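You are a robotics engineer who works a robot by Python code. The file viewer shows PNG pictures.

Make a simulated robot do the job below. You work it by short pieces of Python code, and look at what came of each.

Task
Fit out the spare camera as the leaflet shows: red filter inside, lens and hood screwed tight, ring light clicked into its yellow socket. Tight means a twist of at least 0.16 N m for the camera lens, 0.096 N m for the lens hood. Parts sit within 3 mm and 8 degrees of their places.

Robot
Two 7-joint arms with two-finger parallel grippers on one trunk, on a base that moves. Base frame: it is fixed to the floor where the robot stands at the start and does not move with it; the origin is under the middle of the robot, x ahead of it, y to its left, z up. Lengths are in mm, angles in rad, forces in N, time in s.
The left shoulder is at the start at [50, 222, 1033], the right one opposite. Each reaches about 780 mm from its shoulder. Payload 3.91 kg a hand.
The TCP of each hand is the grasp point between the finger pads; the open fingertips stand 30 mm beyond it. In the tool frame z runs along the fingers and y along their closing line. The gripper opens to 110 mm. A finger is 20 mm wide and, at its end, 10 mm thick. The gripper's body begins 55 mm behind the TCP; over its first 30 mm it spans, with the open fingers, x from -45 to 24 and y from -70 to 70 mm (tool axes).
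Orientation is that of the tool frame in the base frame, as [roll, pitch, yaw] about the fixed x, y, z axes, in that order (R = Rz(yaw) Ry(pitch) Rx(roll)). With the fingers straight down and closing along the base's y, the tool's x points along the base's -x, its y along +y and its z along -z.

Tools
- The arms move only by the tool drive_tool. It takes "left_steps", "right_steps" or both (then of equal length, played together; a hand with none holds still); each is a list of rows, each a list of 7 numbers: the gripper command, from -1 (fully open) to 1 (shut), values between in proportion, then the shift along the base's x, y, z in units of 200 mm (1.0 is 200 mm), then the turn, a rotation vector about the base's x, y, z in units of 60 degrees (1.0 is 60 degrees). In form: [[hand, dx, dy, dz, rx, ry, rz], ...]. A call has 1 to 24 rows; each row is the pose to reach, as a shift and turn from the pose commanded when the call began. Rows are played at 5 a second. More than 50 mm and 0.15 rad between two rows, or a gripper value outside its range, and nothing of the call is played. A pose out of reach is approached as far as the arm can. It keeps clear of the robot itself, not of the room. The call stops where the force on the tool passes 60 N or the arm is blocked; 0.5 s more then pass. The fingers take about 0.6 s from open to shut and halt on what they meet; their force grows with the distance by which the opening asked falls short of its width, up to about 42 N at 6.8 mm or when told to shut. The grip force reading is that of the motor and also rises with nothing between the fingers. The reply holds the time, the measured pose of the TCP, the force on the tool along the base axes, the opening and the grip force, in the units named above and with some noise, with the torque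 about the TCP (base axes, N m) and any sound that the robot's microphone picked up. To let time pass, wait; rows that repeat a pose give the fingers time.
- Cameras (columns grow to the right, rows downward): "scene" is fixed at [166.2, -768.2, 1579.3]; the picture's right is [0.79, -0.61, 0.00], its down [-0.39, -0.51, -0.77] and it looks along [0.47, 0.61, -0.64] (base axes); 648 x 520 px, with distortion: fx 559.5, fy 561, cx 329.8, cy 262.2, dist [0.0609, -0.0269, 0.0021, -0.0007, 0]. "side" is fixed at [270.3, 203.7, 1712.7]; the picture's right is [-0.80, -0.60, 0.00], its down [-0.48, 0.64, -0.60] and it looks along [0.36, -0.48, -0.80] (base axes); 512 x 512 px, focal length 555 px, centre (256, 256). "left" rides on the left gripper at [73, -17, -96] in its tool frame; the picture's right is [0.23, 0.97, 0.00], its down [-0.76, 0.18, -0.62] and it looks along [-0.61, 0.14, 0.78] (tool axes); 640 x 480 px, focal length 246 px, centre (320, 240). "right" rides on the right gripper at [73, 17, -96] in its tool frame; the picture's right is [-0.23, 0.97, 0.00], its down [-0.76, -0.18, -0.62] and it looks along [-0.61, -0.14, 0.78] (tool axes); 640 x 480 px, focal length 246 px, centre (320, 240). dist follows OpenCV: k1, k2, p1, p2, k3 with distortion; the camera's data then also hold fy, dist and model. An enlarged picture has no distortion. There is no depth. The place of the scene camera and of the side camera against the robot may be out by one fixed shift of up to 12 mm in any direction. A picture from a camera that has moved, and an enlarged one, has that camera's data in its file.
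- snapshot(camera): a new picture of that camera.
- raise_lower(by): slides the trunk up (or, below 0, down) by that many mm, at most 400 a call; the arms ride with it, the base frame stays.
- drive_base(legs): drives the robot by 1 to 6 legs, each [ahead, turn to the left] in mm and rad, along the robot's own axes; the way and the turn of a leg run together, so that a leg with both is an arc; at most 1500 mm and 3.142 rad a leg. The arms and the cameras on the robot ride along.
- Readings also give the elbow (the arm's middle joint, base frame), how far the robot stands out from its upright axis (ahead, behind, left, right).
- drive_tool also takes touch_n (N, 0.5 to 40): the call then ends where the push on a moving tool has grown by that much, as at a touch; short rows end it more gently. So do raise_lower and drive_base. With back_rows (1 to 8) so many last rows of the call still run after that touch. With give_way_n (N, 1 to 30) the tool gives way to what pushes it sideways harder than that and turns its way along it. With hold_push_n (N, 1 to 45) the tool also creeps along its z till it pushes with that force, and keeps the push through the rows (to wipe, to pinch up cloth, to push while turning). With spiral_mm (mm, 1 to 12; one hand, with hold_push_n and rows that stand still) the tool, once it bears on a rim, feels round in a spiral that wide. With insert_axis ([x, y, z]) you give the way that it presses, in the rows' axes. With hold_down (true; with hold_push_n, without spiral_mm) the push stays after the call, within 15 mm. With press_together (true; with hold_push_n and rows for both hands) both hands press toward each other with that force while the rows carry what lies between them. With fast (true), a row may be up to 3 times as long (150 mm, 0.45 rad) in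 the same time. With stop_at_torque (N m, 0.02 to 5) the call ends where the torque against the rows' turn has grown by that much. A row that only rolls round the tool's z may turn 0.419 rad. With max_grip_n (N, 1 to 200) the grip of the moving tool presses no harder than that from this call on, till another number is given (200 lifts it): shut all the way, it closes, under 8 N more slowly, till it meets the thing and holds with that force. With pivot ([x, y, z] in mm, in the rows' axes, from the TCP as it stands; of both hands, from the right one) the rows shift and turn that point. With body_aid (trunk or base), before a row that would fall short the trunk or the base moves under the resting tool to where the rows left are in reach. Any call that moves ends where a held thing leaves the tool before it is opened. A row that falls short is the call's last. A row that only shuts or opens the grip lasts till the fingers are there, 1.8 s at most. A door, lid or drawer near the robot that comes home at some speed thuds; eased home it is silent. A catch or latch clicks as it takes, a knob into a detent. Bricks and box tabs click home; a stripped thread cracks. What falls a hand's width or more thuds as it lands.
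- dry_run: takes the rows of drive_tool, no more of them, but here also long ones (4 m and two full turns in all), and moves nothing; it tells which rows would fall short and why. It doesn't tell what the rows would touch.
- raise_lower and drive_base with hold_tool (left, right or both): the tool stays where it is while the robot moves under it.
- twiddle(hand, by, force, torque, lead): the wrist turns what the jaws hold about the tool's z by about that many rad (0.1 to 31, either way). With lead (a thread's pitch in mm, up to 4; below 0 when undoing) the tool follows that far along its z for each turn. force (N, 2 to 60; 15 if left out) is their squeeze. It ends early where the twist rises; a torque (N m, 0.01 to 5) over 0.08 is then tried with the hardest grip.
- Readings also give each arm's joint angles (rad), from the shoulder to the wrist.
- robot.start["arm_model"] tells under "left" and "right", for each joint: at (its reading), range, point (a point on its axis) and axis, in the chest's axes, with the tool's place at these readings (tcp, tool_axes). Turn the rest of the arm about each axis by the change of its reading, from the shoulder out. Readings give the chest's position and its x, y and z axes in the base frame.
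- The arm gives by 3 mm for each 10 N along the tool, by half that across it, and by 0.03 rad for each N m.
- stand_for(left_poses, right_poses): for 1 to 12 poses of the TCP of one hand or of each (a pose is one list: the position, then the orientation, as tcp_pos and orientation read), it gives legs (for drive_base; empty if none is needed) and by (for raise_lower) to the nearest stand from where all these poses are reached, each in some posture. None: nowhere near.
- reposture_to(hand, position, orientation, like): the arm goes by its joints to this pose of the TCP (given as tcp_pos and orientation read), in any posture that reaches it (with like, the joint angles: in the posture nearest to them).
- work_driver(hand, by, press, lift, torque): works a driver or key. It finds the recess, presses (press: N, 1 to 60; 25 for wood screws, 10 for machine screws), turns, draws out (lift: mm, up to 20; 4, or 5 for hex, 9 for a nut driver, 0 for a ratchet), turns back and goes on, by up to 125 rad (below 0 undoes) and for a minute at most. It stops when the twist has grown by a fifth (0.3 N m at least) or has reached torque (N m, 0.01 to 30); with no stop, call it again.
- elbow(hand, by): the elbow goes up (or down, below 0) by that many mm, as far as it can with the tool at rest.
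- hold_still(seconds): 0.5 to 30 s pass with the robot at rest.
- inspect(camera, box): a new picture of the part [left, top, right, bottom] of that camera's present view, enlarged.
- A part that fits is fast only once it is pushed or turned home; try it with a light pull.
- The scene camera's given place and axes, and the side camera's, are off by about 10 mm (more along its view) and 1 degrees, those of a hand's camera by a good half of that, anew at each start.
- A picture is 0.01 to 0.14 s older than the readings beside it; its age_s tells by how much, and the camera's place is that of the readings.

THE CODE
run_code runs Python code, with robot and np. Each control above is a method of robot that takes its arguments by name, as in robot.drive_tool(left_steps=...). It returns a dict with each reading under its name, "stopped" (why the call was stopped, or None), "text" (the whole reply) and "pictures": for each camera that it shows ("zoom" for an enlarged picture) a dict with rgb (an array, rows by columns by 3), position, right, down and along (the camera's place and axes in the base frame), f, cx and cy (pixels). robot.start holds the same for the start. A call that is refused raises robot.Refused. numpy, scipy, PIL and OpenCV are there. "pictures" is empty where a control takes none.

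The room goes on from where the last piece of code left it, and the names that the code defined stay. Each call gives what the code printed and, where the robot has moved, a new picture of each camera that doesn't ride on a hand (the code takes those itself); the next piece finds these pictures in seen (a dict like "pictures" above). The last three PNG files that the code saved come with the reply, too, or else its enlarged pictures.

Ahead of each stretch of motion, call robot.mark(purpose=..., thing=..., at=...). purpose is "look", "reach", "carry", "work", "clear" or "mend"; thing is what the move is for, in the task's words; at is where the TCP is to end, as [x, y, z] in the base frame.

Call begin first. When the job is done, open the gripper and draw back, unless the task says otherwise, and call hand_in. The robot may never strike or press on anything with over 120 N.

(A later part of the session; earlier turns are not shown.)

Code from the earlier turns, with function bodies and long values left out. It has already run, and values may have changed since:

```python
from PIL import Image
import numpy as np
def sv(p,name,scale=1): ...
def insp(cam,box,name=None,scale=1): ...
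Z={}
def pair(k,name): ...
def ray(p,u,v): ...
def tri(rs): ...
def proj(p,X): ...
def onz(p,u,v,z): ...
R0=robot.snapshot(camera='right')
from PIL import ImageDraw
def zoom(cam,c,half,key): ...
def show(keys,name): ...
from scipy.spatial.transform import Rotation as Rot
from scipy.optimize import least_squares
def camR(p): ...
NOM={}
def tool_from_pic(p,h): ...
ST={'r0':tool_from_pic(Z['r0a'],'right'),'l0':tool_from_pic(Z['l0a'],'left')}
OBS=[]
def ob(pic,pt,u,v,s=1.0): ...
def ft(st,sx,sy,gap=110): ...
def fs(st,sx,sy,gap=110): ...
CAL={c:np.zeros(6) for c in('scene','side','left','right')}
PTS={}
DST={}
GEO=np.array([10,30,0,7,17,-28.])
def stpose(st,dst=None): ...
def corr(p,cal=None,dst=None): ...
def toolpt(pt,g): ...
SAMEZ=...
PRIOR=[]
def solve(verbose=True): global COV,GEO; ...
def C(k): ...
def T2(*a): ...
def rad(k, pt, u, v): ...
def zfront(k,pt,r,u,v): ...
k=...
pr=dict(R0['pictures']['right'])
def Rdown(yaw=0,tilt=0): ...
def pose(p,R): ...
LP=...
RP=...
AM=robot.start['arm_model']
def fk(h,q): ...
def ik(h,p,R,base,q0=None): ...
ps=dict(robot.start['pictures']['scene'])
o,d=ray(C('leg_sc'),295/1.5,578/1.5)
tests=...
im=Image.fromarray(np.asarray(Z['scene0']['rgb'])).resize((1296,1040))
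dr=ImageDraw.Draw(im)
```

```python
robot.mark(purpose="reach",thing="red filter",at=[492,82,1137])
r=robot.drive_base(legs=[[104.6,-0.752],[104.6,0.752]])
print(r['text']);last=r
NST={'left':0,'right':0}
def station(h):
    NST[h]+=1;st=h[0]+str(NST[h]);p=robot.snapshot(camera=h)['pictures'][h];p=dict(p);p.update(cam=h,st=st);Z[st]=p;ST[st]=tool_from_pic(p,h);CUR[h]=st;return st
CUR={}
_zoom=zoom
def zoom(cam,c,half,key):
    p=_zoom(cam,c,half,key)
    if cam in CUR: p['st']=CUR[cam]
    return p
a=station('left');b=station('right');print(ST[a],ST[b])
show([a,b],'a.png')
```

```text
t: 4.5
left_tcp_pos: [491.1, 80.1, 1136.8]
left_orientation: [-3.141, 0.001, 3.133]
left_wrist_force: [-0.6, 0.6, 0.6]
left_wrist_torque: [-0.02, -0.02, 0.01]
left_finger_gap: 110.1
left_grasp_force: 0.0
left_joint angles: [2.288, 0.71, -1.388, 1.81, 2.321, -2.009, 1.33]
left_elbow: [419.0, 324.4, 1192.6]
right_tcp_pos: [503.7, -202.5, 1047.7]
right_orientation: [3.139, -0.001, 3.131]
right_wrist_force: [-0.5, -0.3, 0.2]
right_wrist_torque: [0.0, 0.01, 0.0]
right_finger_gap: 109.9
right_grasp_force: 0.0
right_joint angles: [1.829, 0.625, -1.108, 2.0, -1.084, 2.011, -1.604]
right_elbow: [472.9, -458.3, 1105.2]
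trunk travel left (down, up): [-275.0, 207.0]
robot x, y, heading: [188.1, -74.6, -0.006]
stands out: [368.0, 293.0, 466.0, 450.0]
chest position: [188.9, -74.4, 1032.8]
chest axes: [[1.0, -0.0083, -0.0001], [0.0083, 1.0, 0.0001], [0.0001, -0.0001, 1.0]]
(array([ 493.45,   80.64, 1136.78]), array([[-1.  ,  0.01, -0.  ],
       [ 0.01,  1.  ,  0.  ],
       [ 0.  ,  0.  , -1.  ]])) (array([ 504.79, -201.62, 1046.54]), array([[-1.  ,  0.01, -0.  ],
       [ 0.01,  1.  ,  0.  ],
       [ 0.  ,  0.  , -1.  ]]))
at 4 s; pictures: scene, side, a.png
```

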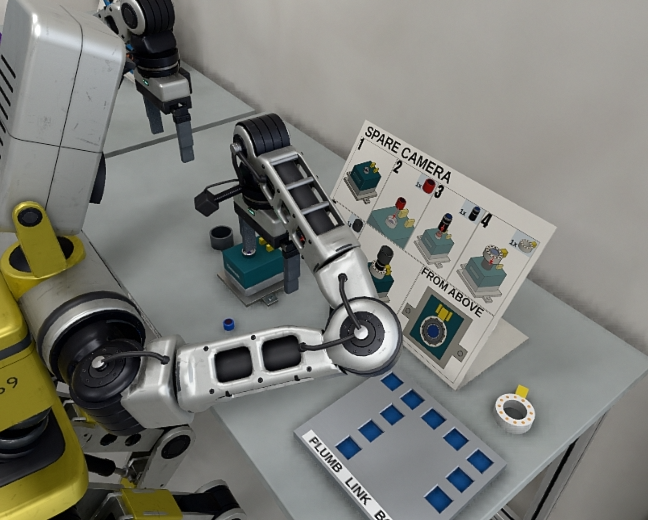

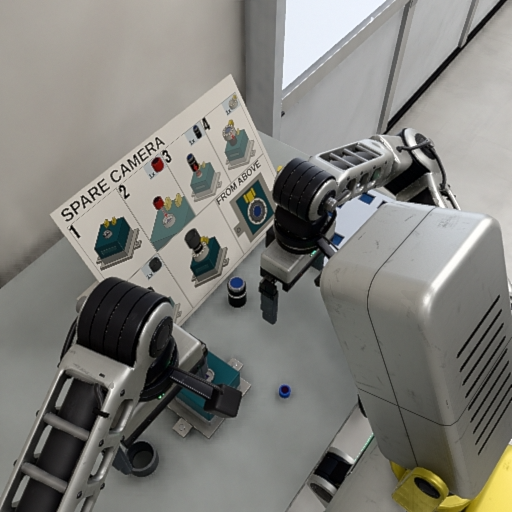

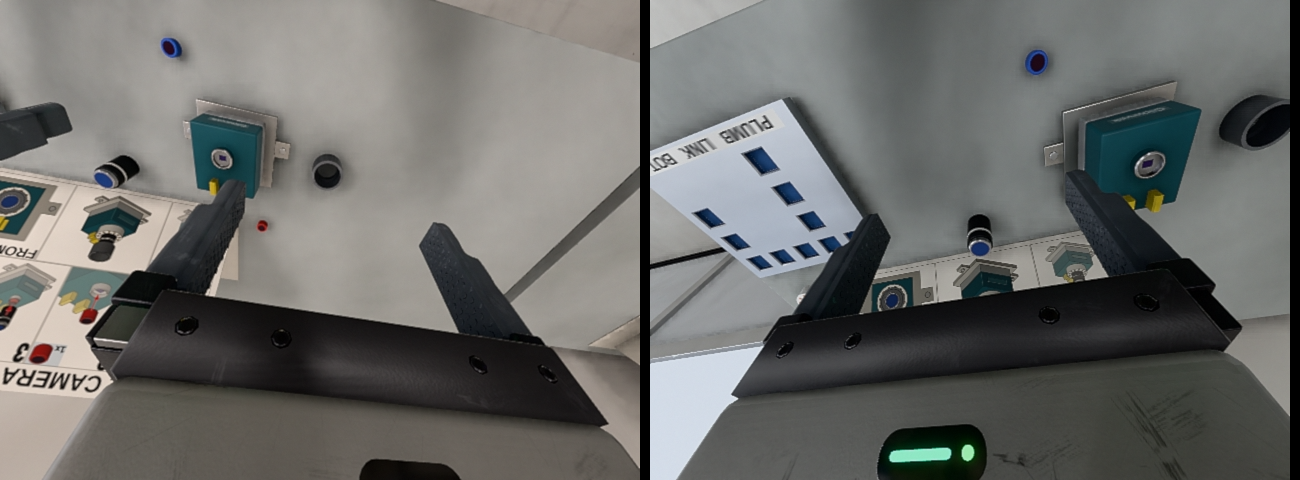

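```python
import cv2
from scipy import ndimage as ndi
ZN=[0]
def fullpic(cam): return Z[CUR[cam]] if cam in CUR else Z[cam+'0']
def zat(cam,X,half=40):
    p=corr(fullpic(cam));uv=proj(p,X)
    if cam=='scene':
        x=(uv-[p['cx'],p['cy']])/p['f'];r2=x@x;uv=np.array([p['cx'],p['cy']])+p['f']*x*(1+.0609*r2-.0269*r2*r2)
    ZN[0]+=1;k='z%d'%ZN[0];zoom(cam,uv,half if cam in CUR else max(half,43),k);return k
def blob(k,X,kind):
    p=C(k);im=cv2.GaussianBlur(np.asarray(p['rgb']).astype(np.float32),(0,0),0.8);uv=proj(p,X)
    ref={'win':[42,22,35],'glass':[30,60,135],'sens':[58,32,105]}[kind]
    d=np.linalg.norm(im-ref,axis=2)<32;d=ndi.binary_opening(d,iterations=2);lab,n=ndi.label(d)
    cs=np.array(ndi.center_of_mass(d,lab,range(1,n+1)))[:,::-1];i=np.argmin(np.linalg.norm(cs-uv,axis=1))+1
    col=np.median(im[lab==i],0);d=(np.linalg.norm(im-col,axis=2)<45)&ndi.binary_dilation(lab==i,iterations=4);d=ndi.binary_fill_holes(d)
    cnt=max(cv2.findContours(d.astype(np.uint8),cv2.RETR_EXTERNAL,cv2.CHAIN_APPROX_NONE)[0],key=len)[:,0]
    W=np.array([onz(p,u,v,X[2])[:2]-X[:2] for u,v in cnt],np.float32);m=cv2.moments(W);c=np.array([m['m10']/m['m00']+X[0],m['m01']/m['m00']+X[1],X[2]])
    return proj(p,c),c,np.sqrt(m['m00']/np.pi)
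PTS['sensor']=np.array([554.3,-47.1,924.4])
KIND={'red':'win','blue':'win','lens':'glass','sensor':'sens'}
def auto(cam,n,k=None,s=1.0):
    k=k or zat(cam,PTS[n]);uv,c,rr=blob(k,PTS[n],KIND[n]);print(cam,k,n,uv,'d',c-PTS[n],'r',round(rr,2))
    OBS[:]=[o for o in OBS if not(o[0]==k and o[1]==n)];ob(k,n,*uv,s);return k
for o in list(OBS):
    if o[1] in KIND: auto(Z[o[0]]['cam'],o[1],o[0],0.6)
auto('side','sensor','top_si',.6);auto('scene','sensor','top_sc',1)
for n in KIND: auto('left',n,s=.6)
for n in('blue','lens','sensor'): k=auto('right',n,s=.6)
k1=zat('scene',[493,60,1150],50);k2=zat('scene',[505,-240,1060],50);k3=zat('side',[505,-140,1060]);k4=zat('right',PTS['labA']);k5=zat('left',PTS['hood']+[0,-35,0])
print(k,k1,k2,k3,k4,k5);show([k1,k2],'a.png');show([k3,k4],'b.png');show([k5,k],'c.png')
```

```text
scene lens_sc lens [325.77 189.77] d [0.04 0.14 0.  ] r 11.67
side lens_si lens [253.44 200.77] d [0.18 0.03 0.  ] r 11.59
scene red_sc red [322.69 245.63] d [-0.18  0.05  0.  ] r 6.45
side red_si red [253.42 245.28] d [0.07 0.11 0.  ] r 6.55
scene blue_sc blue [318.49 239.84] d [-0.21 -0.24  0.  ] r 6.56
side blue_si blue [260.91 248.15] d [0.1  0.14 0.  ] r 6.56
right r0a blue [ 94.84 141.36] d [-0.19  0.1   0.  ] r 6.47
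left l0a red [188.03 357.55] d [ 0.08 -0.26  0.  ] r 6.18
left l0b blue [344.6   72.96] d [ 0.12 -0.04  0.  ] r 6.31
left l0b lens [157.39 410.03] d [ 0.33 -0.36  0.  ] r 11.29
side top_si sensor [309.95 297.96] d [ 0.15 -0.34  0.  ] r 4.15
scene top_sc sensor [255.6  284.89] d [0.01 0.07 0.  ] r 4.12
left z1 red [326.05 240.8 ] d [0.1  1.64 0.  ] r 6.46
left z2 blue [332.81 251.54] d [1.01 2.42 0.  ] r 6.67
Traceback (most recent call last):
  File "code16", line 28, in <module>
    for n in KIND: auto('left',n,s=.6)
                   ~~~~^^^^^^^^^^^^^^^
  File "code16", line 23, in auto
    k=k or zat(cam,PTS[n]);uv,c,rr=blob(k,PTS[n],KIND[n]);print(cam,k,n,uv,'d',c-PTS[n],'r',round(rr,2))
                                   ~~~~^^^^^^^^^^^^^^^^^^
  File "code16", line 15, in blob
    cs=np.array(ndi.center_of_mass(d,lab,range(1,n+1)))[:,::-1];i=np.argmin(np.linalg.norm(cs-uv,axis=1))+1
       ~~~~~~~~~~~~~~~~~~~~~~~~~~~~~~~~~~~~~~~~~~~~~~~~^^^^^^^^
IndexError: too many indices for array: array is 1-dimensional, but 2 were indexed
at 4 s; pictures: 058_zoom.png, 059_zoom.png, 060_zoom.png
```

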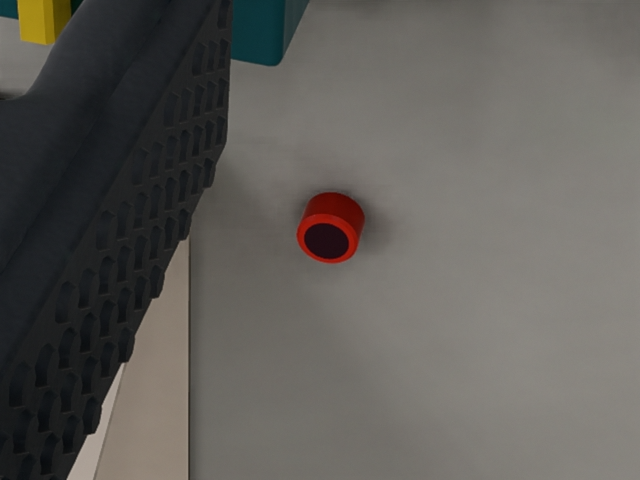

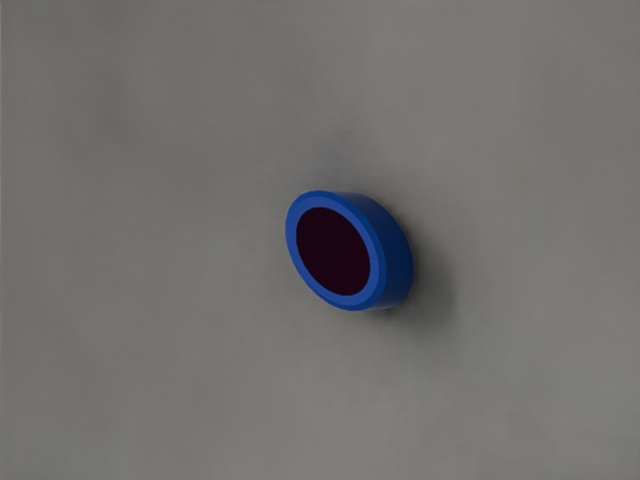

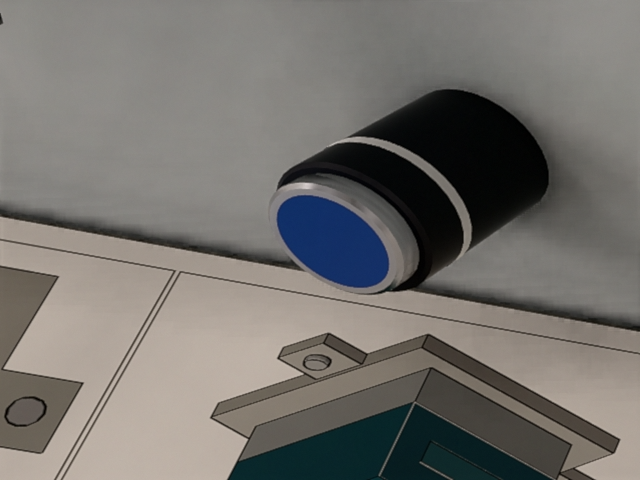

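```python
def blob(k,X,kind=None,thr=42):
    p=C(k);im=cv2.GaussianBlur(np.asarray(p['rgb']).astype(np.float32),(0,0),0.8);uv=proj(p,X);u,v=int(uv[0]),int(uv[1])
    col=np.median(im[v-3:v+4,u-3:u+4].reshape(-1,3),0);d=ndi.binary_opening(np.linalg.norm(im-col,axis=2)<thr,iterations=1);lab,n=ndi.label(d);d=ndi.binary_fill_holes(lab==lab[v,u])
    cnt=max(cv2.findContours(d.astype(np.uint8),cv2.RETR_EXTERNAL,cv2.CHAIN_APPROX_NONE)[0],key=len)[:,0]
    W=np.array([onz(p,u,v,X[2])[:2]-X[:2] for u,v in cnt],np.float32);m=cv2.moments(W);c=np.array([m['m10']/m['m00']+X[0],m['m01']/m['m00']+X[1],X[2]])
    return proj(p,c),c,np.sqrt(m['m00']/np.pi)
RAD={'red':6.5,'blue':6.5,'lens':11.6,'sensor':4.15}
def auto(cam,n,k=None,s=1.0):
    k=k or zat(cam,PTS[n]);uv,c,rr=blob(k,PTS[n]);ok=abs(rr-RAD[n])<0.45;print(cam,k,n,uv,'d',c-PTS[n],'r',round(rr,2),ok)
    if ok: OBS[:]=[o for o in OBS if not(o[0]==k and o[1]==n)];ob(k,n,*uv,s)
    return k
for n in('lens','sensor'): auto('left',n,s=.6)
for n in('blue','lens','sensor'): k=auto('right',n,s=.6)
k1=zat('scene',[493,60,1150],50);k2=zat('scene',[505,-240,1060],50);k3=zat('side',[505,-140,1060]);k4=zat('right',PTS['labA']);k5=zat('left',PTS['hood']+[0,-35,0])
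print(k,k1,k2,k3,k4,k5);show([k1,k2],'a.png');show([k3,k4],'b.png');show([k5,k],'c.png')
```

```text
left z4 lens [332.95 241.86] d [-0.02  2.93  0.  ] r 11.52 True
left z5 sensor [327.49 246.75] d [0.64 1.35 0.  ] r 4.1 True
right z6 blue [323.91 232.42] d [-0.96  0.7   0.  ] r 6.71 True
right z7 lens [323.8  228.95] d [-2.79  1.04  0.  ] r 11.57 True
right z8 sensor [319.81 232.82] d [-1.44 -0.53  0.  ] r 4.2 True
z8 z9 z10 z11 z12 z13
at 4 s; pictures: a.png, b.png, c.png
```

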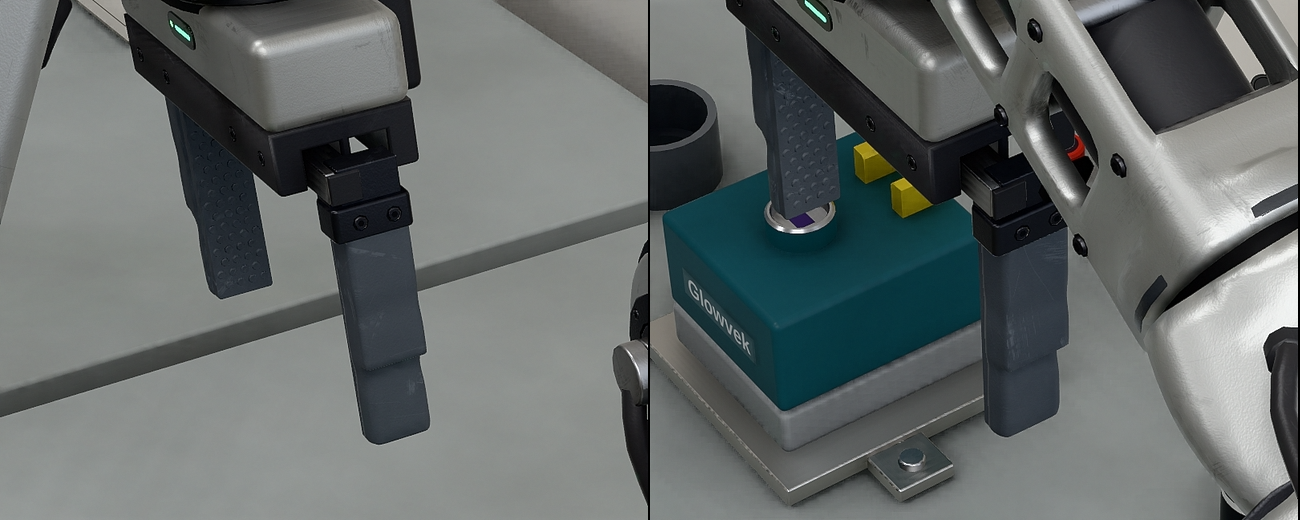

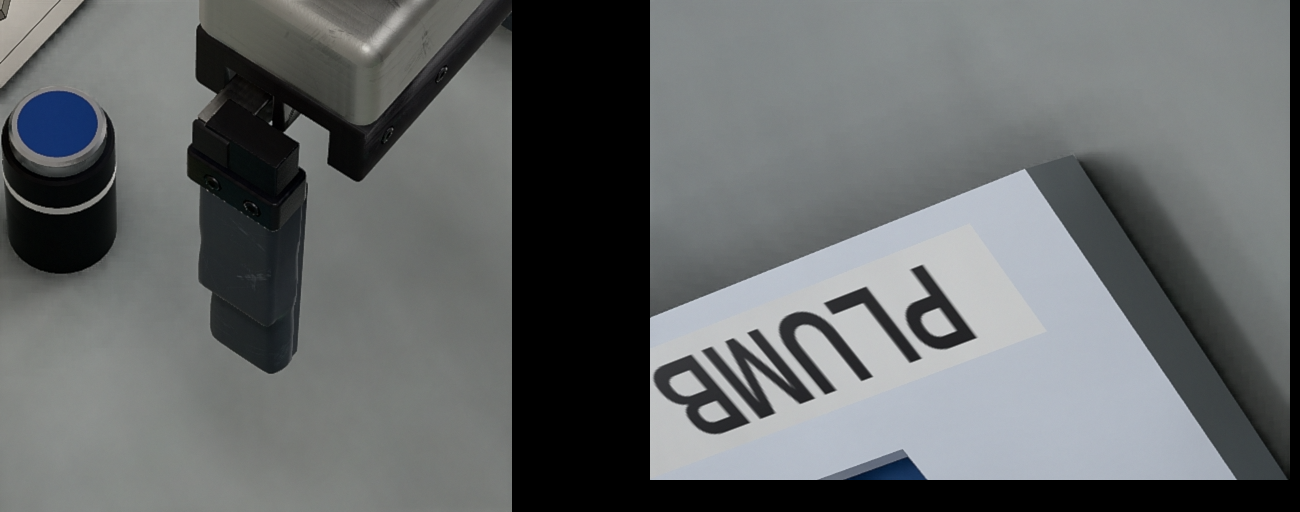

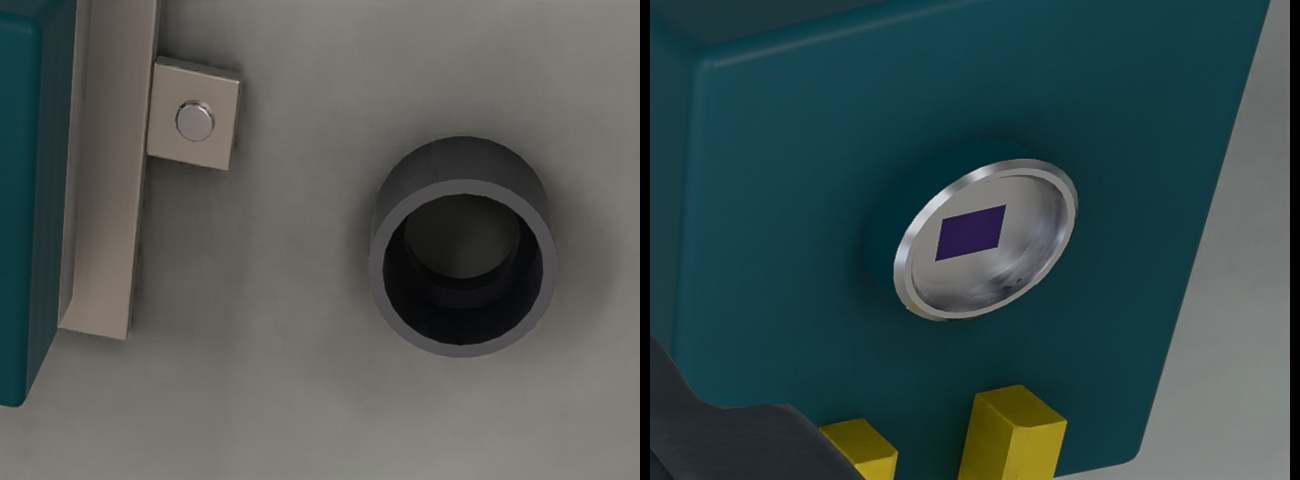

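```python
ob('z9',fs('l1',1,-1),361,224);ob('z9',fs('l1',-1,-1),395,214.5);ob('z9',ft('l1',1,1),217,300,2);ob('z9',ft('l1',-1,1),273,284.5,2)
ob('z10',fs('r1',1,-1),1022-650,233.5);ob('z10',ft('r1',1,1),780-650,222,2);ob('z10',ft('r1',-1,1),840-650,198,2)
ob('z11',fs('r1',-1,1),212,184);ob('z11',fs('r1',1,1),251.5,208.5)
ob('z12','labA',971-650,223.5);ob('z12','labB',1046-650,331);ob('z13','hood',462.5,267.5);ob('z13','boltL',195,123)
import inspect as _i
SPOS=0.8;SROT=0.002
READ={'l0':robot.start['left_tcp_pos'],'r0':robot.start['right_tcp_pos'],'l1':last['left_tcp_pos'],'r1':last['right_tcp_pos']}
def solve(verbose=True):
    global GEO
    names=sorted({o[1] for o in OBS if isinstance(o[1],str)});sts=sorted({Z[o[0]]['st'] for o in OBS if 'st' in Z[o[0]]}|{o[1][1] for o in OBS if not isinstance(o[1],str)});cams=list(CAL)
    for n in names:
        if n not in PTS: PTS[n]=tri([ray(corr(Z[o[0]]),o[2],o[3]) for o in OBS if o[1]==n])[0]
    x0=np.concatenate([CAL[c] for c in cams]+[GEO]+[DST.get(s,np.zeros(6)) for s in sts]+[PTS[n] for n in names])
    def unpack(x):
        cal={c:x[6*i:6*i+6] for i,c in enumerate(cams)};g=x[24:30];dst={s:x[30+6*i:36+6*i] for i,s in enumerate(sts)};o=30+6*len(sts)
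        return cal,g,dst,{n:x[o+3*i:o+3*i+3] for i,n in enumerate(names)}
    pics={o[0] for o in OBS}
    def res(x):
        cal,g,dst,P=unpack(x);r=[];Cc={k:corr(Z[k],cal,dst) for k in pics};S={s:stpose(s,dst) for s in sts}
        for pic,pt,u,v,s in OBS:
            if isinstance(pt,str): X=P[pt]
            else: t,R=S[pt[1]];X=t+R@toolpt(pt,g)
            r+=list((proj(Cc[pic],X)-[u,v])/s)
        for c in cams:
            sp,sr=(10,0.015) if c in('scene','side') else (6,0.01)
            r+=list(cal[c][:3]/sp)+list(cal[c][3:]/sr)
        r+=list((g-[10,30,0,5.5,16,-47])/[.5,.4,.3,3,8,15])
        for s in sts:
            r+=list(dst[s][:3]/SPOS)+list(dst[s][3:]/SROT)
            if s in READ: r+=list((S[s][0]-READ[s])/0.8)
        for a,b in SAMEZ: r.append((P[a][2]-P[b][2])/0.3)
        for n,ax,v,s in PRIOR: r.append((P[n][ax]-v)/s)
        return np.array(r)
    s=least_squares(res,x0,x_scale='jac',loss='soft_l1',f_scale=2,max_nfev=25)
    cal,g,dst,P=unpack(s.x);CAL.update(cal);GEO=g;DST.update(dst);PTS.update(P)
    sd=unpack(np.sqrt(np.diag(np.linalg.inv(s.jac.T@s.jac))))
    if verbose:
        print('cost',s.cost,len(s.fun),len(x0));print('geo',g)
        for c in cams: print(c,cal[c][:3].round(1),np.degrees(cal[c][3:]).round(2))
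        for t in sts: print(t,dst[t][:3].round(2),(1000*dst[t][3:]).round(1),'vs reading',(stpose(t)[0]-READ[t]).round(1) if t in READ else '')
        for n in ['red','sensor','mount','lens','ring','hood','blue']: print(n,P[n].round(1),sd[3][n].round(1))
        for i,o in enumerate(OBS):
            if np.abs(s.fun[2*i:2*i+2]).max()>2.5: print('res',o,s.fun[2*i:2*i+2].round(1))
solve()
from scipy.interpolate import CubicSpline
CMD={h:stpose(CUR[h]) for h in('left','right')}
def gcmd(gap): return float(np.clip(1-2*gap/110,-1,1))
GC={'left':-1.0,'right':-1.0}
def mkrows(h,Ps,Rs,gs):
    p0,R0_=CMD[h]
    return [[float(g)]+[float(x) for x in (np.array(p)-p0)/200]+[float(x) for x in Rot.from_matrix(R@R0_.T).as_rotvec()/np.radians(60)] for p,R,g in zip(Ps,Rs,gs)]
def ease(n,a=0.25):
    t=np.linspace(0,1,2001);v=np.minimum(1,np.minimum(t/a,(1-t)/a))+0.08;s=np.cumsum(v);s=(s-s[0])/(s[-1]-s[0]);return np.interp(np.arange(1,n+1)/n,t,s)
def bez(ctrl,s):
    from scipy.special import comb
    c=np.array(ctrl,float);n=len(c)-1;t=np.linspace(0,1,500)[:,None];B=sum(comb(n,i)*t**i*(1-t)**(n-i)*c[i] for i in range(n+1))
    L=np.r_[0,np.cumsum(np.linalg.norm(np.diff(B,axis=0),axis=1))]+1e-9*t[:,0];return np.stack([np.interp(s*L[-1],L,B[:,i]) for i in range(3)],1)
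def path(h,ctrl,R1,n,g1=None,rv=None):
    p0,R0_=CMD[h];s=ease(n);Ps=bez([p0]+list(ctrl),s);rv=Rot.from_matrix(R1@R0_.T).as_rotvec() if rv is None else np.array(rv)
    Rs=[Rot.from_rotvec(rv*x).as_matrix()@R0_ for x in s];g1=GC[h] if g1 is None else g1
    gs=[GC[h]+(g1-GC[h])*min(1,(i+1)/max(1,min(n-1,5))) for i in range(n)]
    rows=mkrows(h,Ps,Rs,gs);d=np.diff(np.array([[0]*7]+rows),axis=0)
    print('max step',np.linalg.norm(d[:,1:4],axis=1).max()*200,np.linalg.norm(d[:,4:],axis=1).max()*1.0472)
    return dict(h=h,rows=rows,end=(Ps[-1],Rs[-1]),g=g1)
F=PTS['red']
pl=path('left',[[620,60,1090],[F[0],F[1]+15,1040],[F[0],F[1],925]],Rdown(90),15,gcmd(40))
print(robot.dry_run(left_steps=pl['rows'])['text'])
```

```text
cost 45.412499169376275 257 120
geo [  9.76  29.9    0.44   5.48  16.39 -48.13]
scene [ 2.2 -5.   8.8] [-0.29  0.61 -1.26]
side [ 4.4 -5.8 -1.7] [-0.02  0.03 -0.21]
left [  3.5 -10.7   2.8] [-0.1  -0.84 -0.35]
right [ 1.9  2.2 -0.9] [-0.19 -0.62  0.23]
l0 [-0.09  0.19 -0.27] [1.7 0.7 0.8] vs reading [ 1.4 -0.7 -0.4]
l1 [-1.31 -0.56  0.17] [-1.1 -0.1 -0.1] vs reading [ 1.  -0.   0.2]
r0 [-0.62  0.49 -0.29] [ 0.4  1.8 -0.6] vs reading [-1.2  0.3 -0.2]
r1 [-0.15 -0.27  1.03] [-0.9 -1.4  1.2] vs reading [ 0.9  0.6 -0.1]
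red [699.   -0.4 864.3] [1.  0.6 0.9]
sensor [553.2 -47.  924.9] [0.6 0.4 0.8]
mount [553.2 -46.8 928.6] [0.7 0.5 0.9]
lens [ 632.3 -221.   906.6] [0.8 0.6 0.9]
ring [ 717.4 -547.6  870.1] [1.2 1.2 1.1]
hood [566.9  92.3 879.3] [0.8 0.5 1. ]
blue [ 459.1 -126.2  864.2] [0.6 0.4 0.9]
res ('brd_si', 'labA', 327, 429, 1.0) [3.4 0.8]
res ('z10', ('T', 'r1', 'tip', 1, 1, 110), 130, 222, 2) [ 2.5 -1.1]
max step 28.645940660596004 0.1369494169610428
every row is in reach
at 4 s; pictures: scene, side
```

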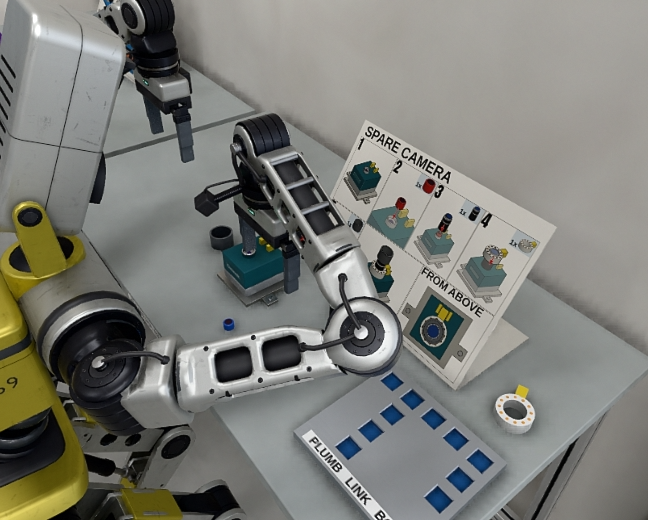

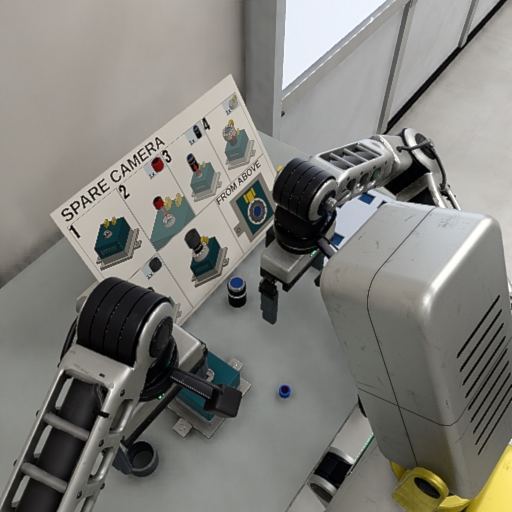

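```python
def tw(st,p): t,R=stpose(st);return t+np.array(p,float)@R.T
def overlay(k,polys,name=None,sc=2,crop=None):
    im=Image.fromarray(np.asarray(Z[k]['rgb']));im=im.point(lambda v:int(255*(v/255)**0.7)).resize((int(im.width*sc),int(im.height*sc)),Image.LANCZOS);dr=ImageDraw.Draw(im)
    for P,col in polys:
        uv=(proj(C(k),np.array(P))+.5)*sc-.5;dr.line([tuple(x) for x in uv],fill=col,width=1)
    if crop: im=im.crop(crop)
    if name: im.save(name)
    return im
def boxlines(c,hs,R=np.eye(3)):
    s=np.array([[-1,-1,-1],[1,-1,-1],[1,1,-1],[-1,1,-1],[-1,-1,-1],[-1,-1,1],[1,-1,1],[1,-1,-1],[1,-1,1],[1,1,1],[1,1,-1],[1,1,1],[-1,1,1],[-1,1,-1],[-1,1,1],[-1,-1,1]])
    return np.array(c)+(s*hs)@R.T
def handboxes(h): return [boxlines(NOM[h][0]-17*NOM[h][1][:,2],[15,15,15],NOM[h][1]),boxlines([0,0,-62],[24,56,7]),boxlines([-34,0,-90],[11,25,18])]
k1=zat('side',tw('l1',[50,-15,-100]),55);k2=zat('scene',tw('r1',[35,0,-90]),55)
overlay(k1,[(tw('l1',b),'lime') for b in handboxes('left')],'a.png',1.5);overlay(k2,[(tw('r1',b),'lime') for b in handboxes('right')],'b.png',1.5)
overlay('hand_si',[(tw('r0',b),'lime') for b in handboxes('right')],'c.png',1.5)
print(PTS['lfBL'],PTS['lfTL'],PTS['lfBR'],PTS['lfTR'],onz(C('red_sc'),344,356,851))
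```

```text
[678.89 -54.53 861.35] [ 809.72  -53.16 1087.82] [ 683.05 -454.57  861.46] [ 813.9  -453.17 1087.8 ] [679.02 -41.25 851.  ]
at 4 s; pictures: a.png, b.png, c.png
```

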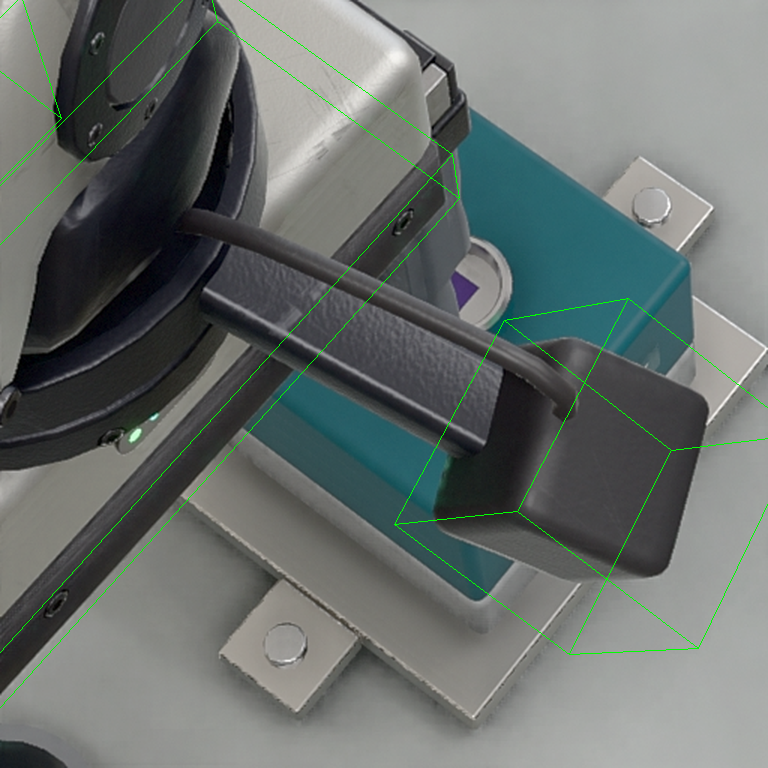

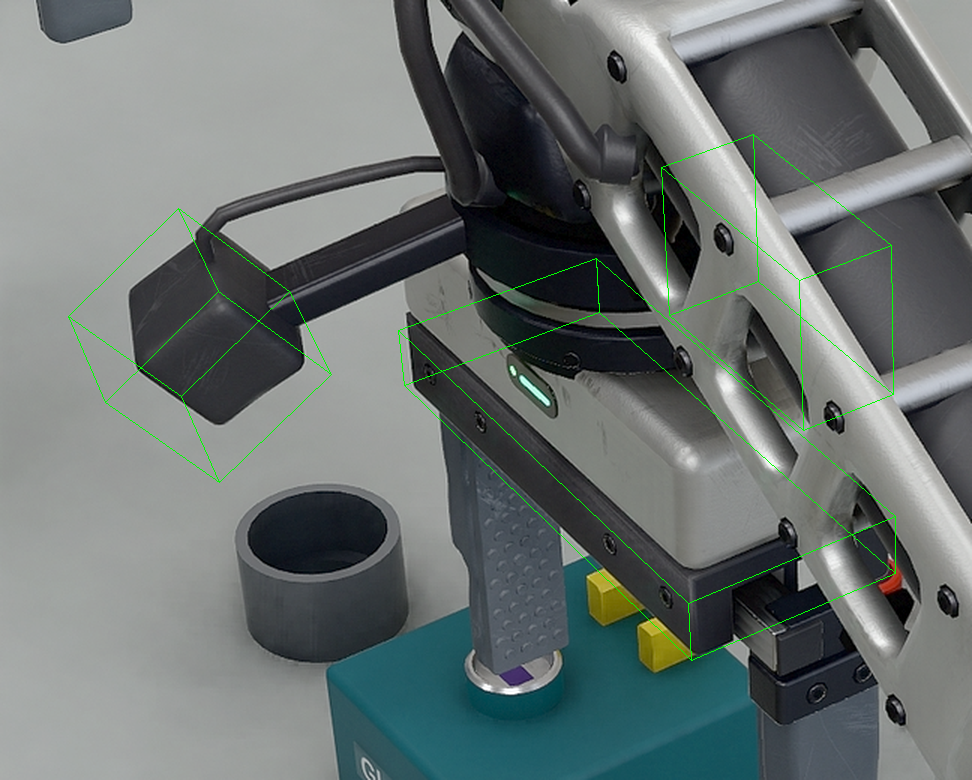

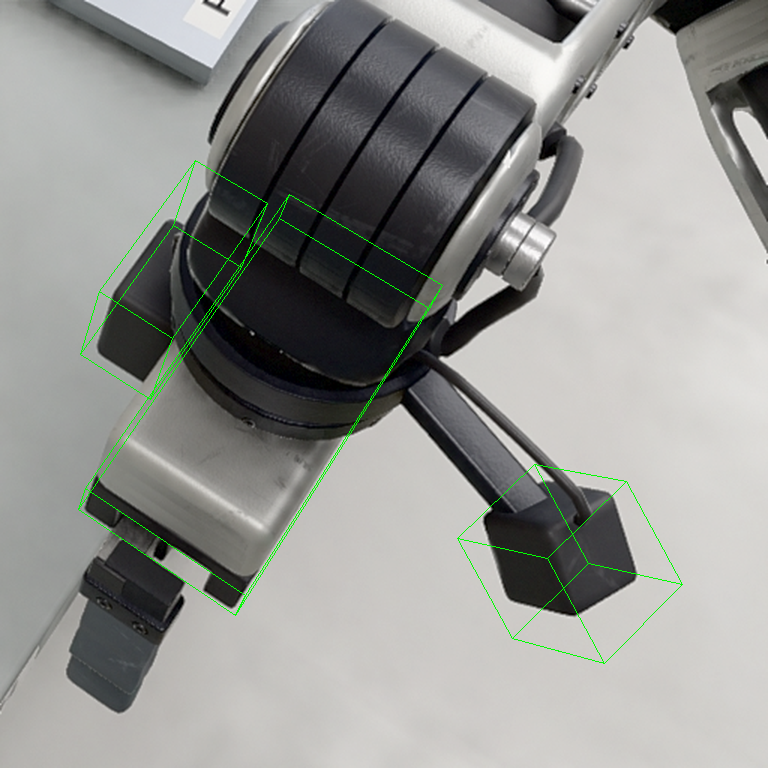

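```python
LOG=[]
def brief(r,h):
    print('t',r.get('t'),'stopped:',r['stopped'])
    for k in('tcp_pos','orientation','wrist_force','wrist_torque','finger_gap','grasp_force','joint angles'): print(' ',k,r.get(h+'_'+k))
    known=set(robot.start.keys())
    for k in r:
        if k not in known: print('  *',k,r[k])
    print('  chest',r.get('chest position'),'cmd',CMD[h][0])
def go(pl,pl2=None,**kw):
    global last
    a={pl['h']+'_steps':pl['rows']}
    if pl2: a[pl2['h']+'_steps']=pl2['rows']
    last=robot.drive_tool(**a,**kw)
    for p in(pl,pl2):
        if p: CMD[p['h']]=p['end'];GC[p['h']]=p['g'];brief(last,p['h'])
    LOG.append((dict(CMD),{k:v for k,v in last.items() if k!='pictures'}))
    return last
def stn(h):
    s=station(h);READ[s]=last[h+'_tcp_pos'];t,R=ST[s];print(s,'pic pose',t,'-cmd',t-CMD[h][0],'rot',1000*Rot.from_matrix(R@CMD[h][1].T).as_rotvec());return s
pl=path('left',[[620,60,1090],[F[0],F[1]+15,1040],[F[0],F[1],922]],Rdown(85),15,gcmd(38))
robot.mark(purpose="reach",thing="red filter",at=[float(F[0]),float(F[1]),886])
go(pl);s=stn('left')
k=auto('left','red',s=1);k1=zat('scene',F+[0,0,45],50);k2=zat('side',F+[0,0,45],50);print(k,k1,k2)
show([s,k],'a.png');show([k1,k2],'b.png')
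```

```text
max step 28.868029365691207 0.12937930247607082
t 8.1 stopped: None
  tcp_pos [698.6, -0.3, 921.6]
  orientation [-3.139, -0.002, -1.655]
  wrist_force [0.2, 0.4, -0.1]
  wrist_torque [-0.02, 0.0, 0.03]
  finger_gap 37.9
  grasp_force 0.0
  joint angles [2.014, 0.286, -2.019, 1.314, 2.068, -1.4, 2.384]
  * left joints allow a turn about the tool's z of [5.411, -0.873]
  chest [189.3, -72.4, 1034.6] cmd [698.98  -0.4  922.  ]
l2 pic pose [698.87   0.55 920.3 ] -cmd [-0.11  0.94 -1.7 ] rot [-0.11  0.3   4.4 ]
left z16 red [310.47 241.38] d [0.87 0.09 0.  ] r 6.72 True
z16 z17 z18
at 8 s; pictures: scene, side, a.png, b.png
```

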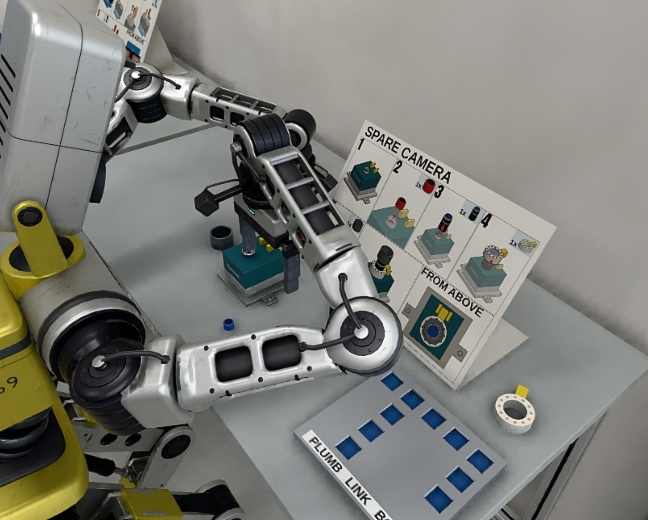

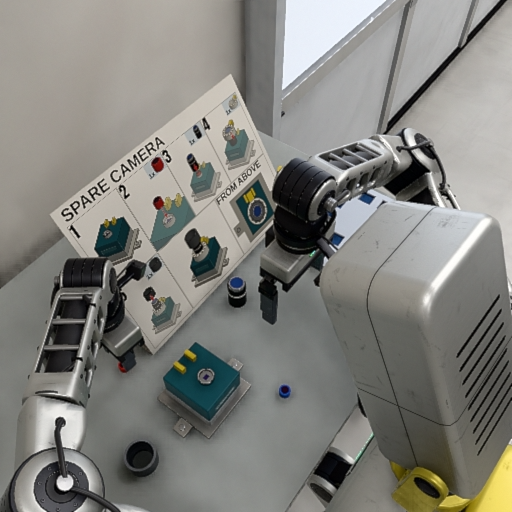

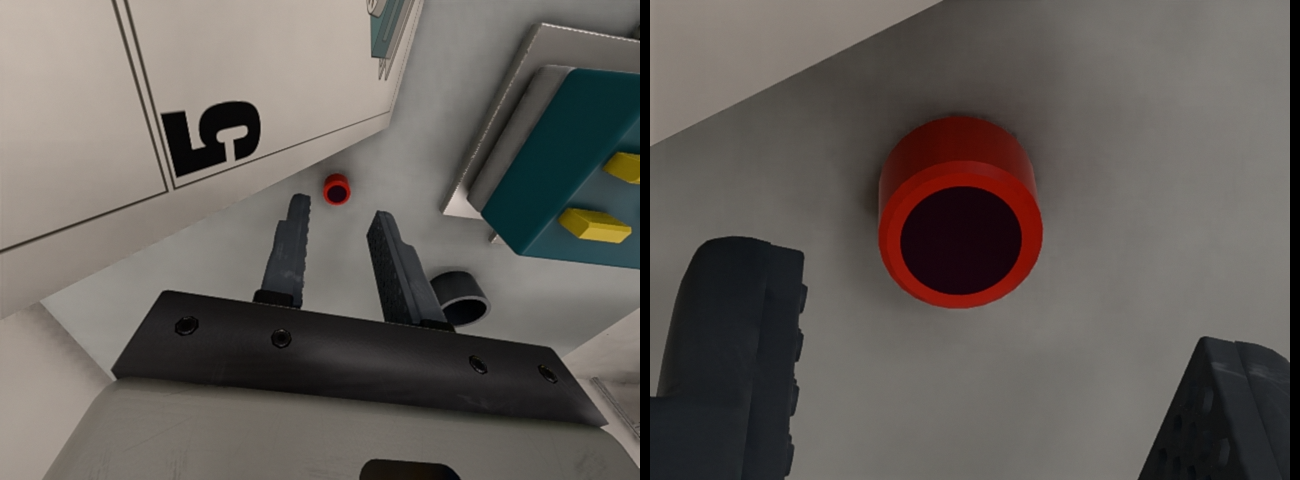

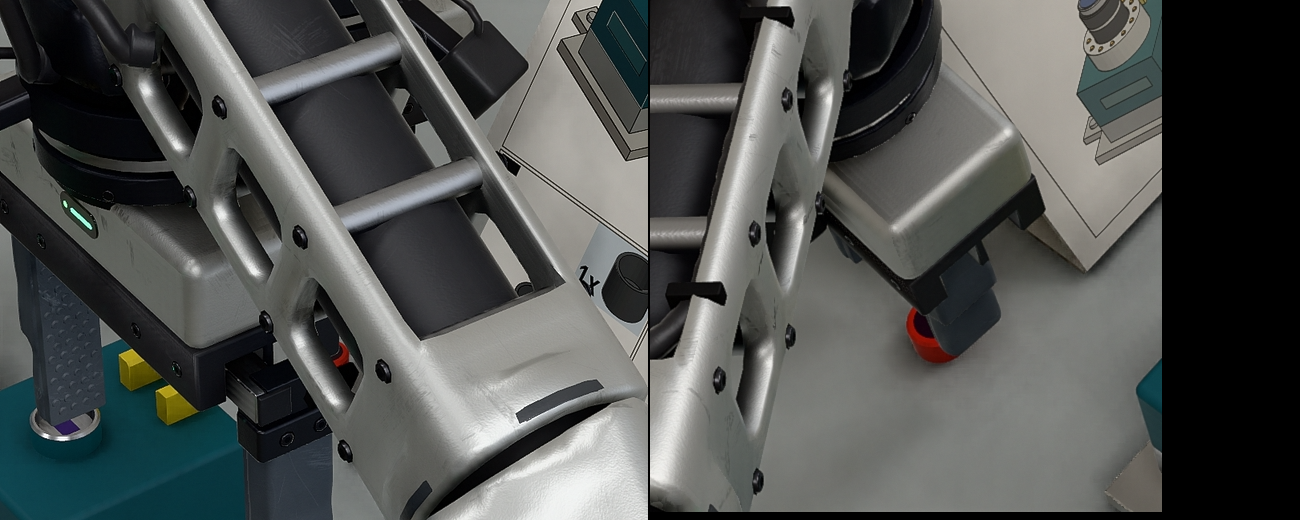

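```python
ob('z16',ft('l2',1,-1,38),154,250.5,2);ob('z16',ft('l2',1,1,38),550,336,2);ob('z18',('T','l2','out',0,1,38),326,342,4)
k=zat('left',PTS['hood']);k1=zat('left',PTS['lfBL']);print(k,k1,proj(C(k),PTS['hood']),proj(C(k1),PTS['lfBL']));show([k,k1],'a.png')
solve();print(stpose('l2')[0])
t,R=stpose('l2');print('filter in tool',R.T@(PTS['red']-t))
```

```text
z19 z20 [321.78 240.13] [319.62 239.9 ]
cost 48.50774085767088 274 126
geo [  9.76  29.86   0.6    5.49  16.28 -48.32]
scene [ 1.5 -5.3  9.5] [-0.28  0.65 -1.27]
side [ 4.2 -5.8 -0.8] [-0.01  0.02 -0.18]
left [  3.8 -10.7   2.5] [-0.13 -0.86 -0.37]
right [ 2.2  2.3 -1.2] [-0.24 -0.64  0.24]
l0 [-0.07  0.28 -0.22] [1.9 0.7 0.7] vs reading [ 1.4 -0.6 -0.3]
l1 [-1.14 -0.53  0.29] [-1.1 -0.3 -0.3] vs reading [1.2 0.  0.3]
l2 [-0.37 -0.3   0.48] [ 0.   0.1 -0.1] vs reading [-0.1  0.5 -0.8]
r0 [-0.61  0.41 -0.38] [ 0.5  1.6 -0.6] vs reading [-1.2  0.2 -0.3]
r1 [ 0.   -0.43  1.1 ] [-1.  -1.5  1.1] vs reading [ 1.1  0.4 -0.1]
red [699.4  -0.5 864.5] [0.5 0.5 0.8]
sensor [553.4 -47.2 925.2] [0.4 0.4 0.7]
mount [553.4 -46.9 928.8] [0.5 0.5 0.8]
lens [ 632.5 -221.3  906.9] [0.5 0.5 0.8]
ring [ 717.7 -548.1  870.4] [0.9 0.9 1. ]
hood [567.3  92.3 879.5] [0.5 0.5 0.8]
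blue [ 459.2 -126.4  864.4] [0.4 0.4 0.7]
res ('brd_si', 'labA', 327, 429, 1.0) [3.4 0.8]
res ('z13', 'hood', 462.5, 267.5, 1.0) [0.4 2.5]
[698.5    0.25 920.78]
filter in tool [ 0.67 -1.   56.27]
at 8 s; pictures: a.png
```

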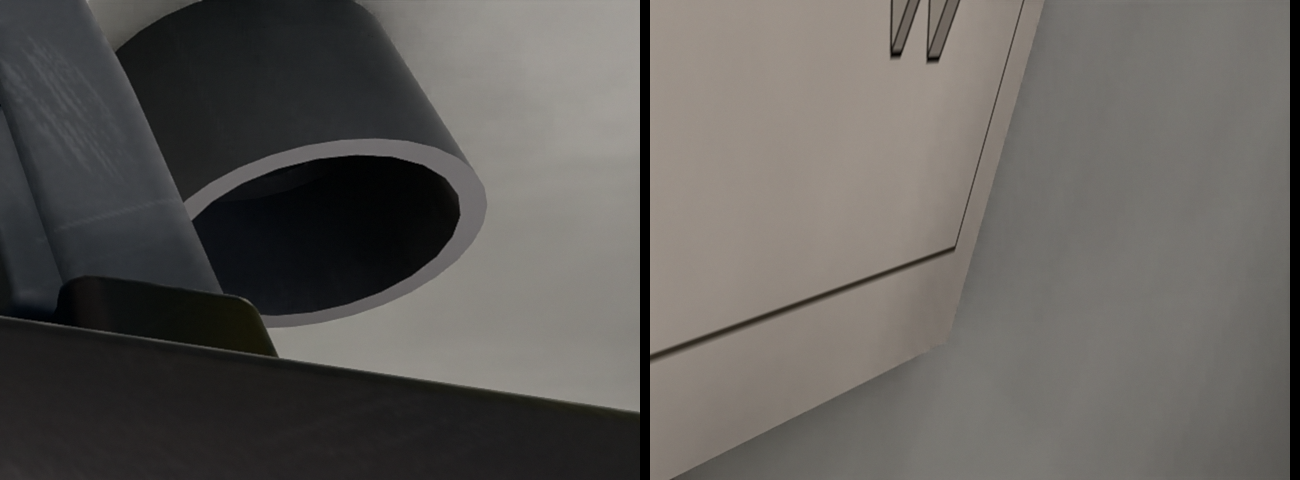

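```python
ob('z20','lfBL',304.5,249,1.5);solve(False)
t,R=stpose('l2');print('filter in tool',R.T@(PTS['red']-t),PTS['red'],PTS['sensor'],t)
CMD['left']=(t.copy(),Rdown(85.2))
F=PTS['red'].copy();tg=F+[0,0,21.8]
def line(h,p1,n,R1=None,g1=None):
    return path(h,[p1],CMD[h][1] if R1 is None else R1,n,g1)
def addgrip(pl,g,n=1):
    for i in range(n): pl['rows'].append([float(g)]+pl['rows'][-1][1:])
    pl['g']=g;return pl
pl=addgrip(line('left',tg,4,g1=gcmd(32)),1)
robot.mark(purpose="reach",thing="red filter",at=[float(x) for x in tg])
go(pl,max_grip_n=15);s=stn('left')
k=zat('left',F);uv,c,rr=blob(k,F);print(k,uv,c-F,rr);k2=zat('side',F+[0,0,25],43)
show([k,k2],'a.png')
```

```text
filter in tool [ 0.27 -0.87 57.01] [699.37  -0.3  864.19] [553.39 -47.02 924.94] [698.54   0.05 921.19]
max step 11.456340411391704 0.0
t 10.6 stopped: None
  tcp_pos [699.8, -0.2, 887.7]
  orientation [3.141, -0.001, -1.661]
  wrist_force [-0.3, 0.6, -0.4]
  wrist_torque [0.01, 0.01, 0.01]
  finger_gap 17.9
  grasp_force 12.6
  joint angles [1.955, 0.29, -2.037, 1.337, 2.021, -1.339, 2.395]
  * left joints allow a turn about the tool's z of [5.411, -0.873]
  chest [189.3, -72.4, 1034.6] cmd [699.37  -0.3  885.99]
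l3 pic pose [700.04   1.39 887.19] -cmd [0.68 1.7  1.21] rot [-1.44 -0.09 -6.27]
z21 [310.14 248.15] [0.6  0.94 0.  ] 6.888571629445761
at 11 s; pictures: scene, side, a.png
```

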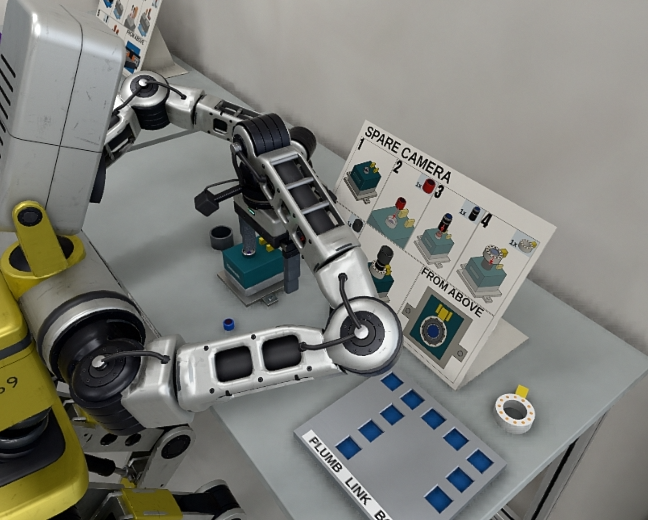

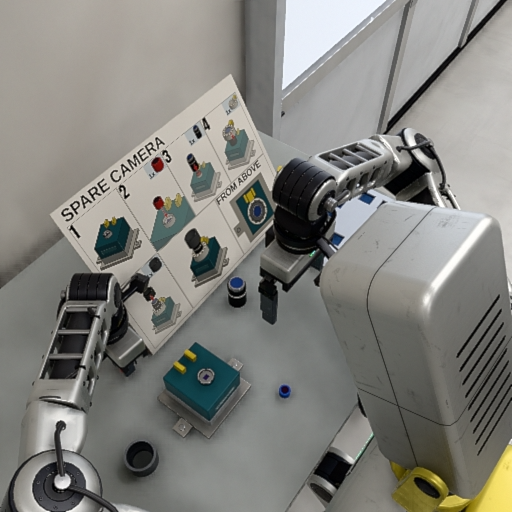

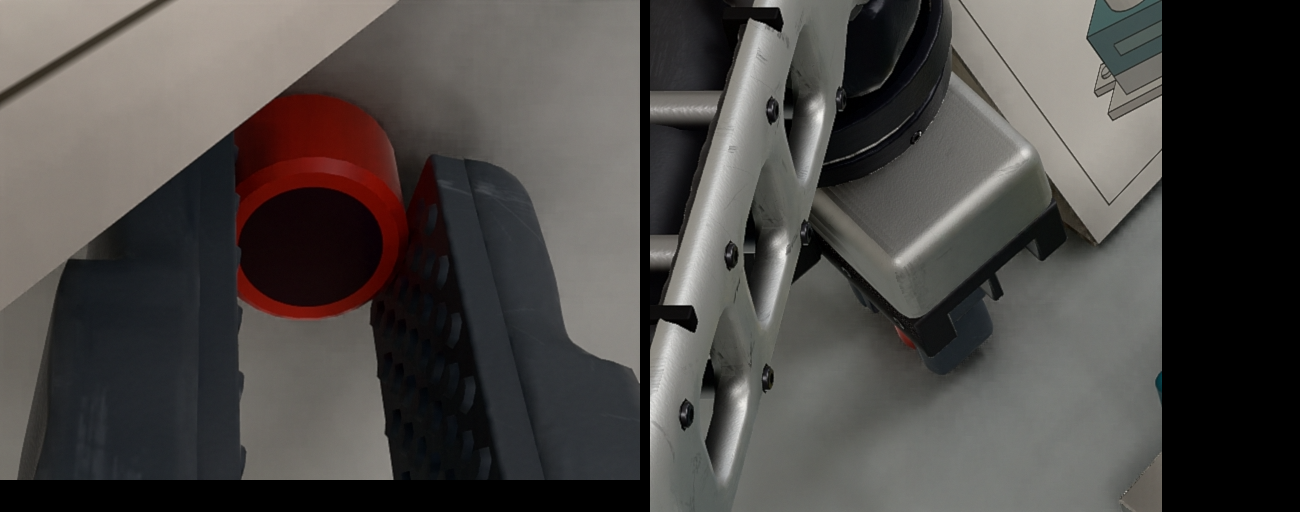

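```python
t,R=stpose('l3');FT=R.T@(c-t);print('filter top in tool',FT)
M=PTS['sensor'].copy()
tg=np.array([M[0],M[1],973.])
pl=path('left',[[F[0],F[1],985],[650,-15,1025],[M[0],M[1],1020],tg],CMD['left'][1],13)
print(CMD['left'][0]+200*np.array(pl['rows'])[:,1:4])
d=robot.dry_run(left_steps=pl['rows'])['text'];print(d)
if d.startswith('every'):
    robot.mark(purpose="carry",thing="red filter",at=[float(M[0]),float(M[1]),962])
    go(pl);s=stn('left')
    k=zat('left',M+[0,0,12]);k2=zat('side',M+[0,0,25],43);k3=zat('scene',M+[0,0,25],43);print(k,k2,k3)
    show([s,k],'a.png');show([k2,k3],'b.png')
    s2=stn('right');k4=zat('right',M+[0,0,12]);show([s2,k4],'c.png');print(k4)
```

```text
filter top in tool [ 0.73  0.01 23.01]
max step 24.7180434805318 0.0
[[ 699.31   -0.32  891.37]
 [ 698.71   -0.5   903.8 ]
 [ 696.24   -1.25  923.13]
 [ 689.75   -3.24  946.7 ]
 [ 678.5    -6.72  968.43]
 [ 662.29  -11.81  986.36]
 [ 642.08  -18.23  999.04]
 [ 619.48  -25.47 1005.95]
 [ 595.98  -33.07 1006.91]
 [ 573.43  -40.43 1001.01]
 [ 558.77  -45.24  989.47]
 [ 553.88  -46.86  978.31]
 [ 553.39  -47.02  973.  ]]
every row is in reach
t 13.5 stopped: None
  tcp_pos [553.2, -46.8, 973.9]
  orientation [3.141, -0.001, -1.661]
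  wrist_force [0.7, 0.7, -0.2]
  wrist_torque [-0.02, -0.04, 0.01]
  finger_gap 17.9
  grasp_force 12.2
  joint angles [2.271, 0.33, -1.913, 1.822, 2.201, -1.36, 2.796]
  * left joints allow a turn about the tool's z of [5.934, -0.698]
  chest [189.4, -72.4, 1034.1] cmd [553.39 -47.02 973.  ]
l4 pic pose [554.3  -45.86 975.83] -cmd [0.91 1.16 2.83] rot [-1.06  1.2  -7.38]
z23 z24 z25
r2 pic pose [ 505.1  -201.39 1046.54] -cmd [ 0.45  0.5  -1.04] rot [ 0.8   1.42 -0.67]
z26
at 14 s; pictures: scene, side, a.png, b.png, c.png
```

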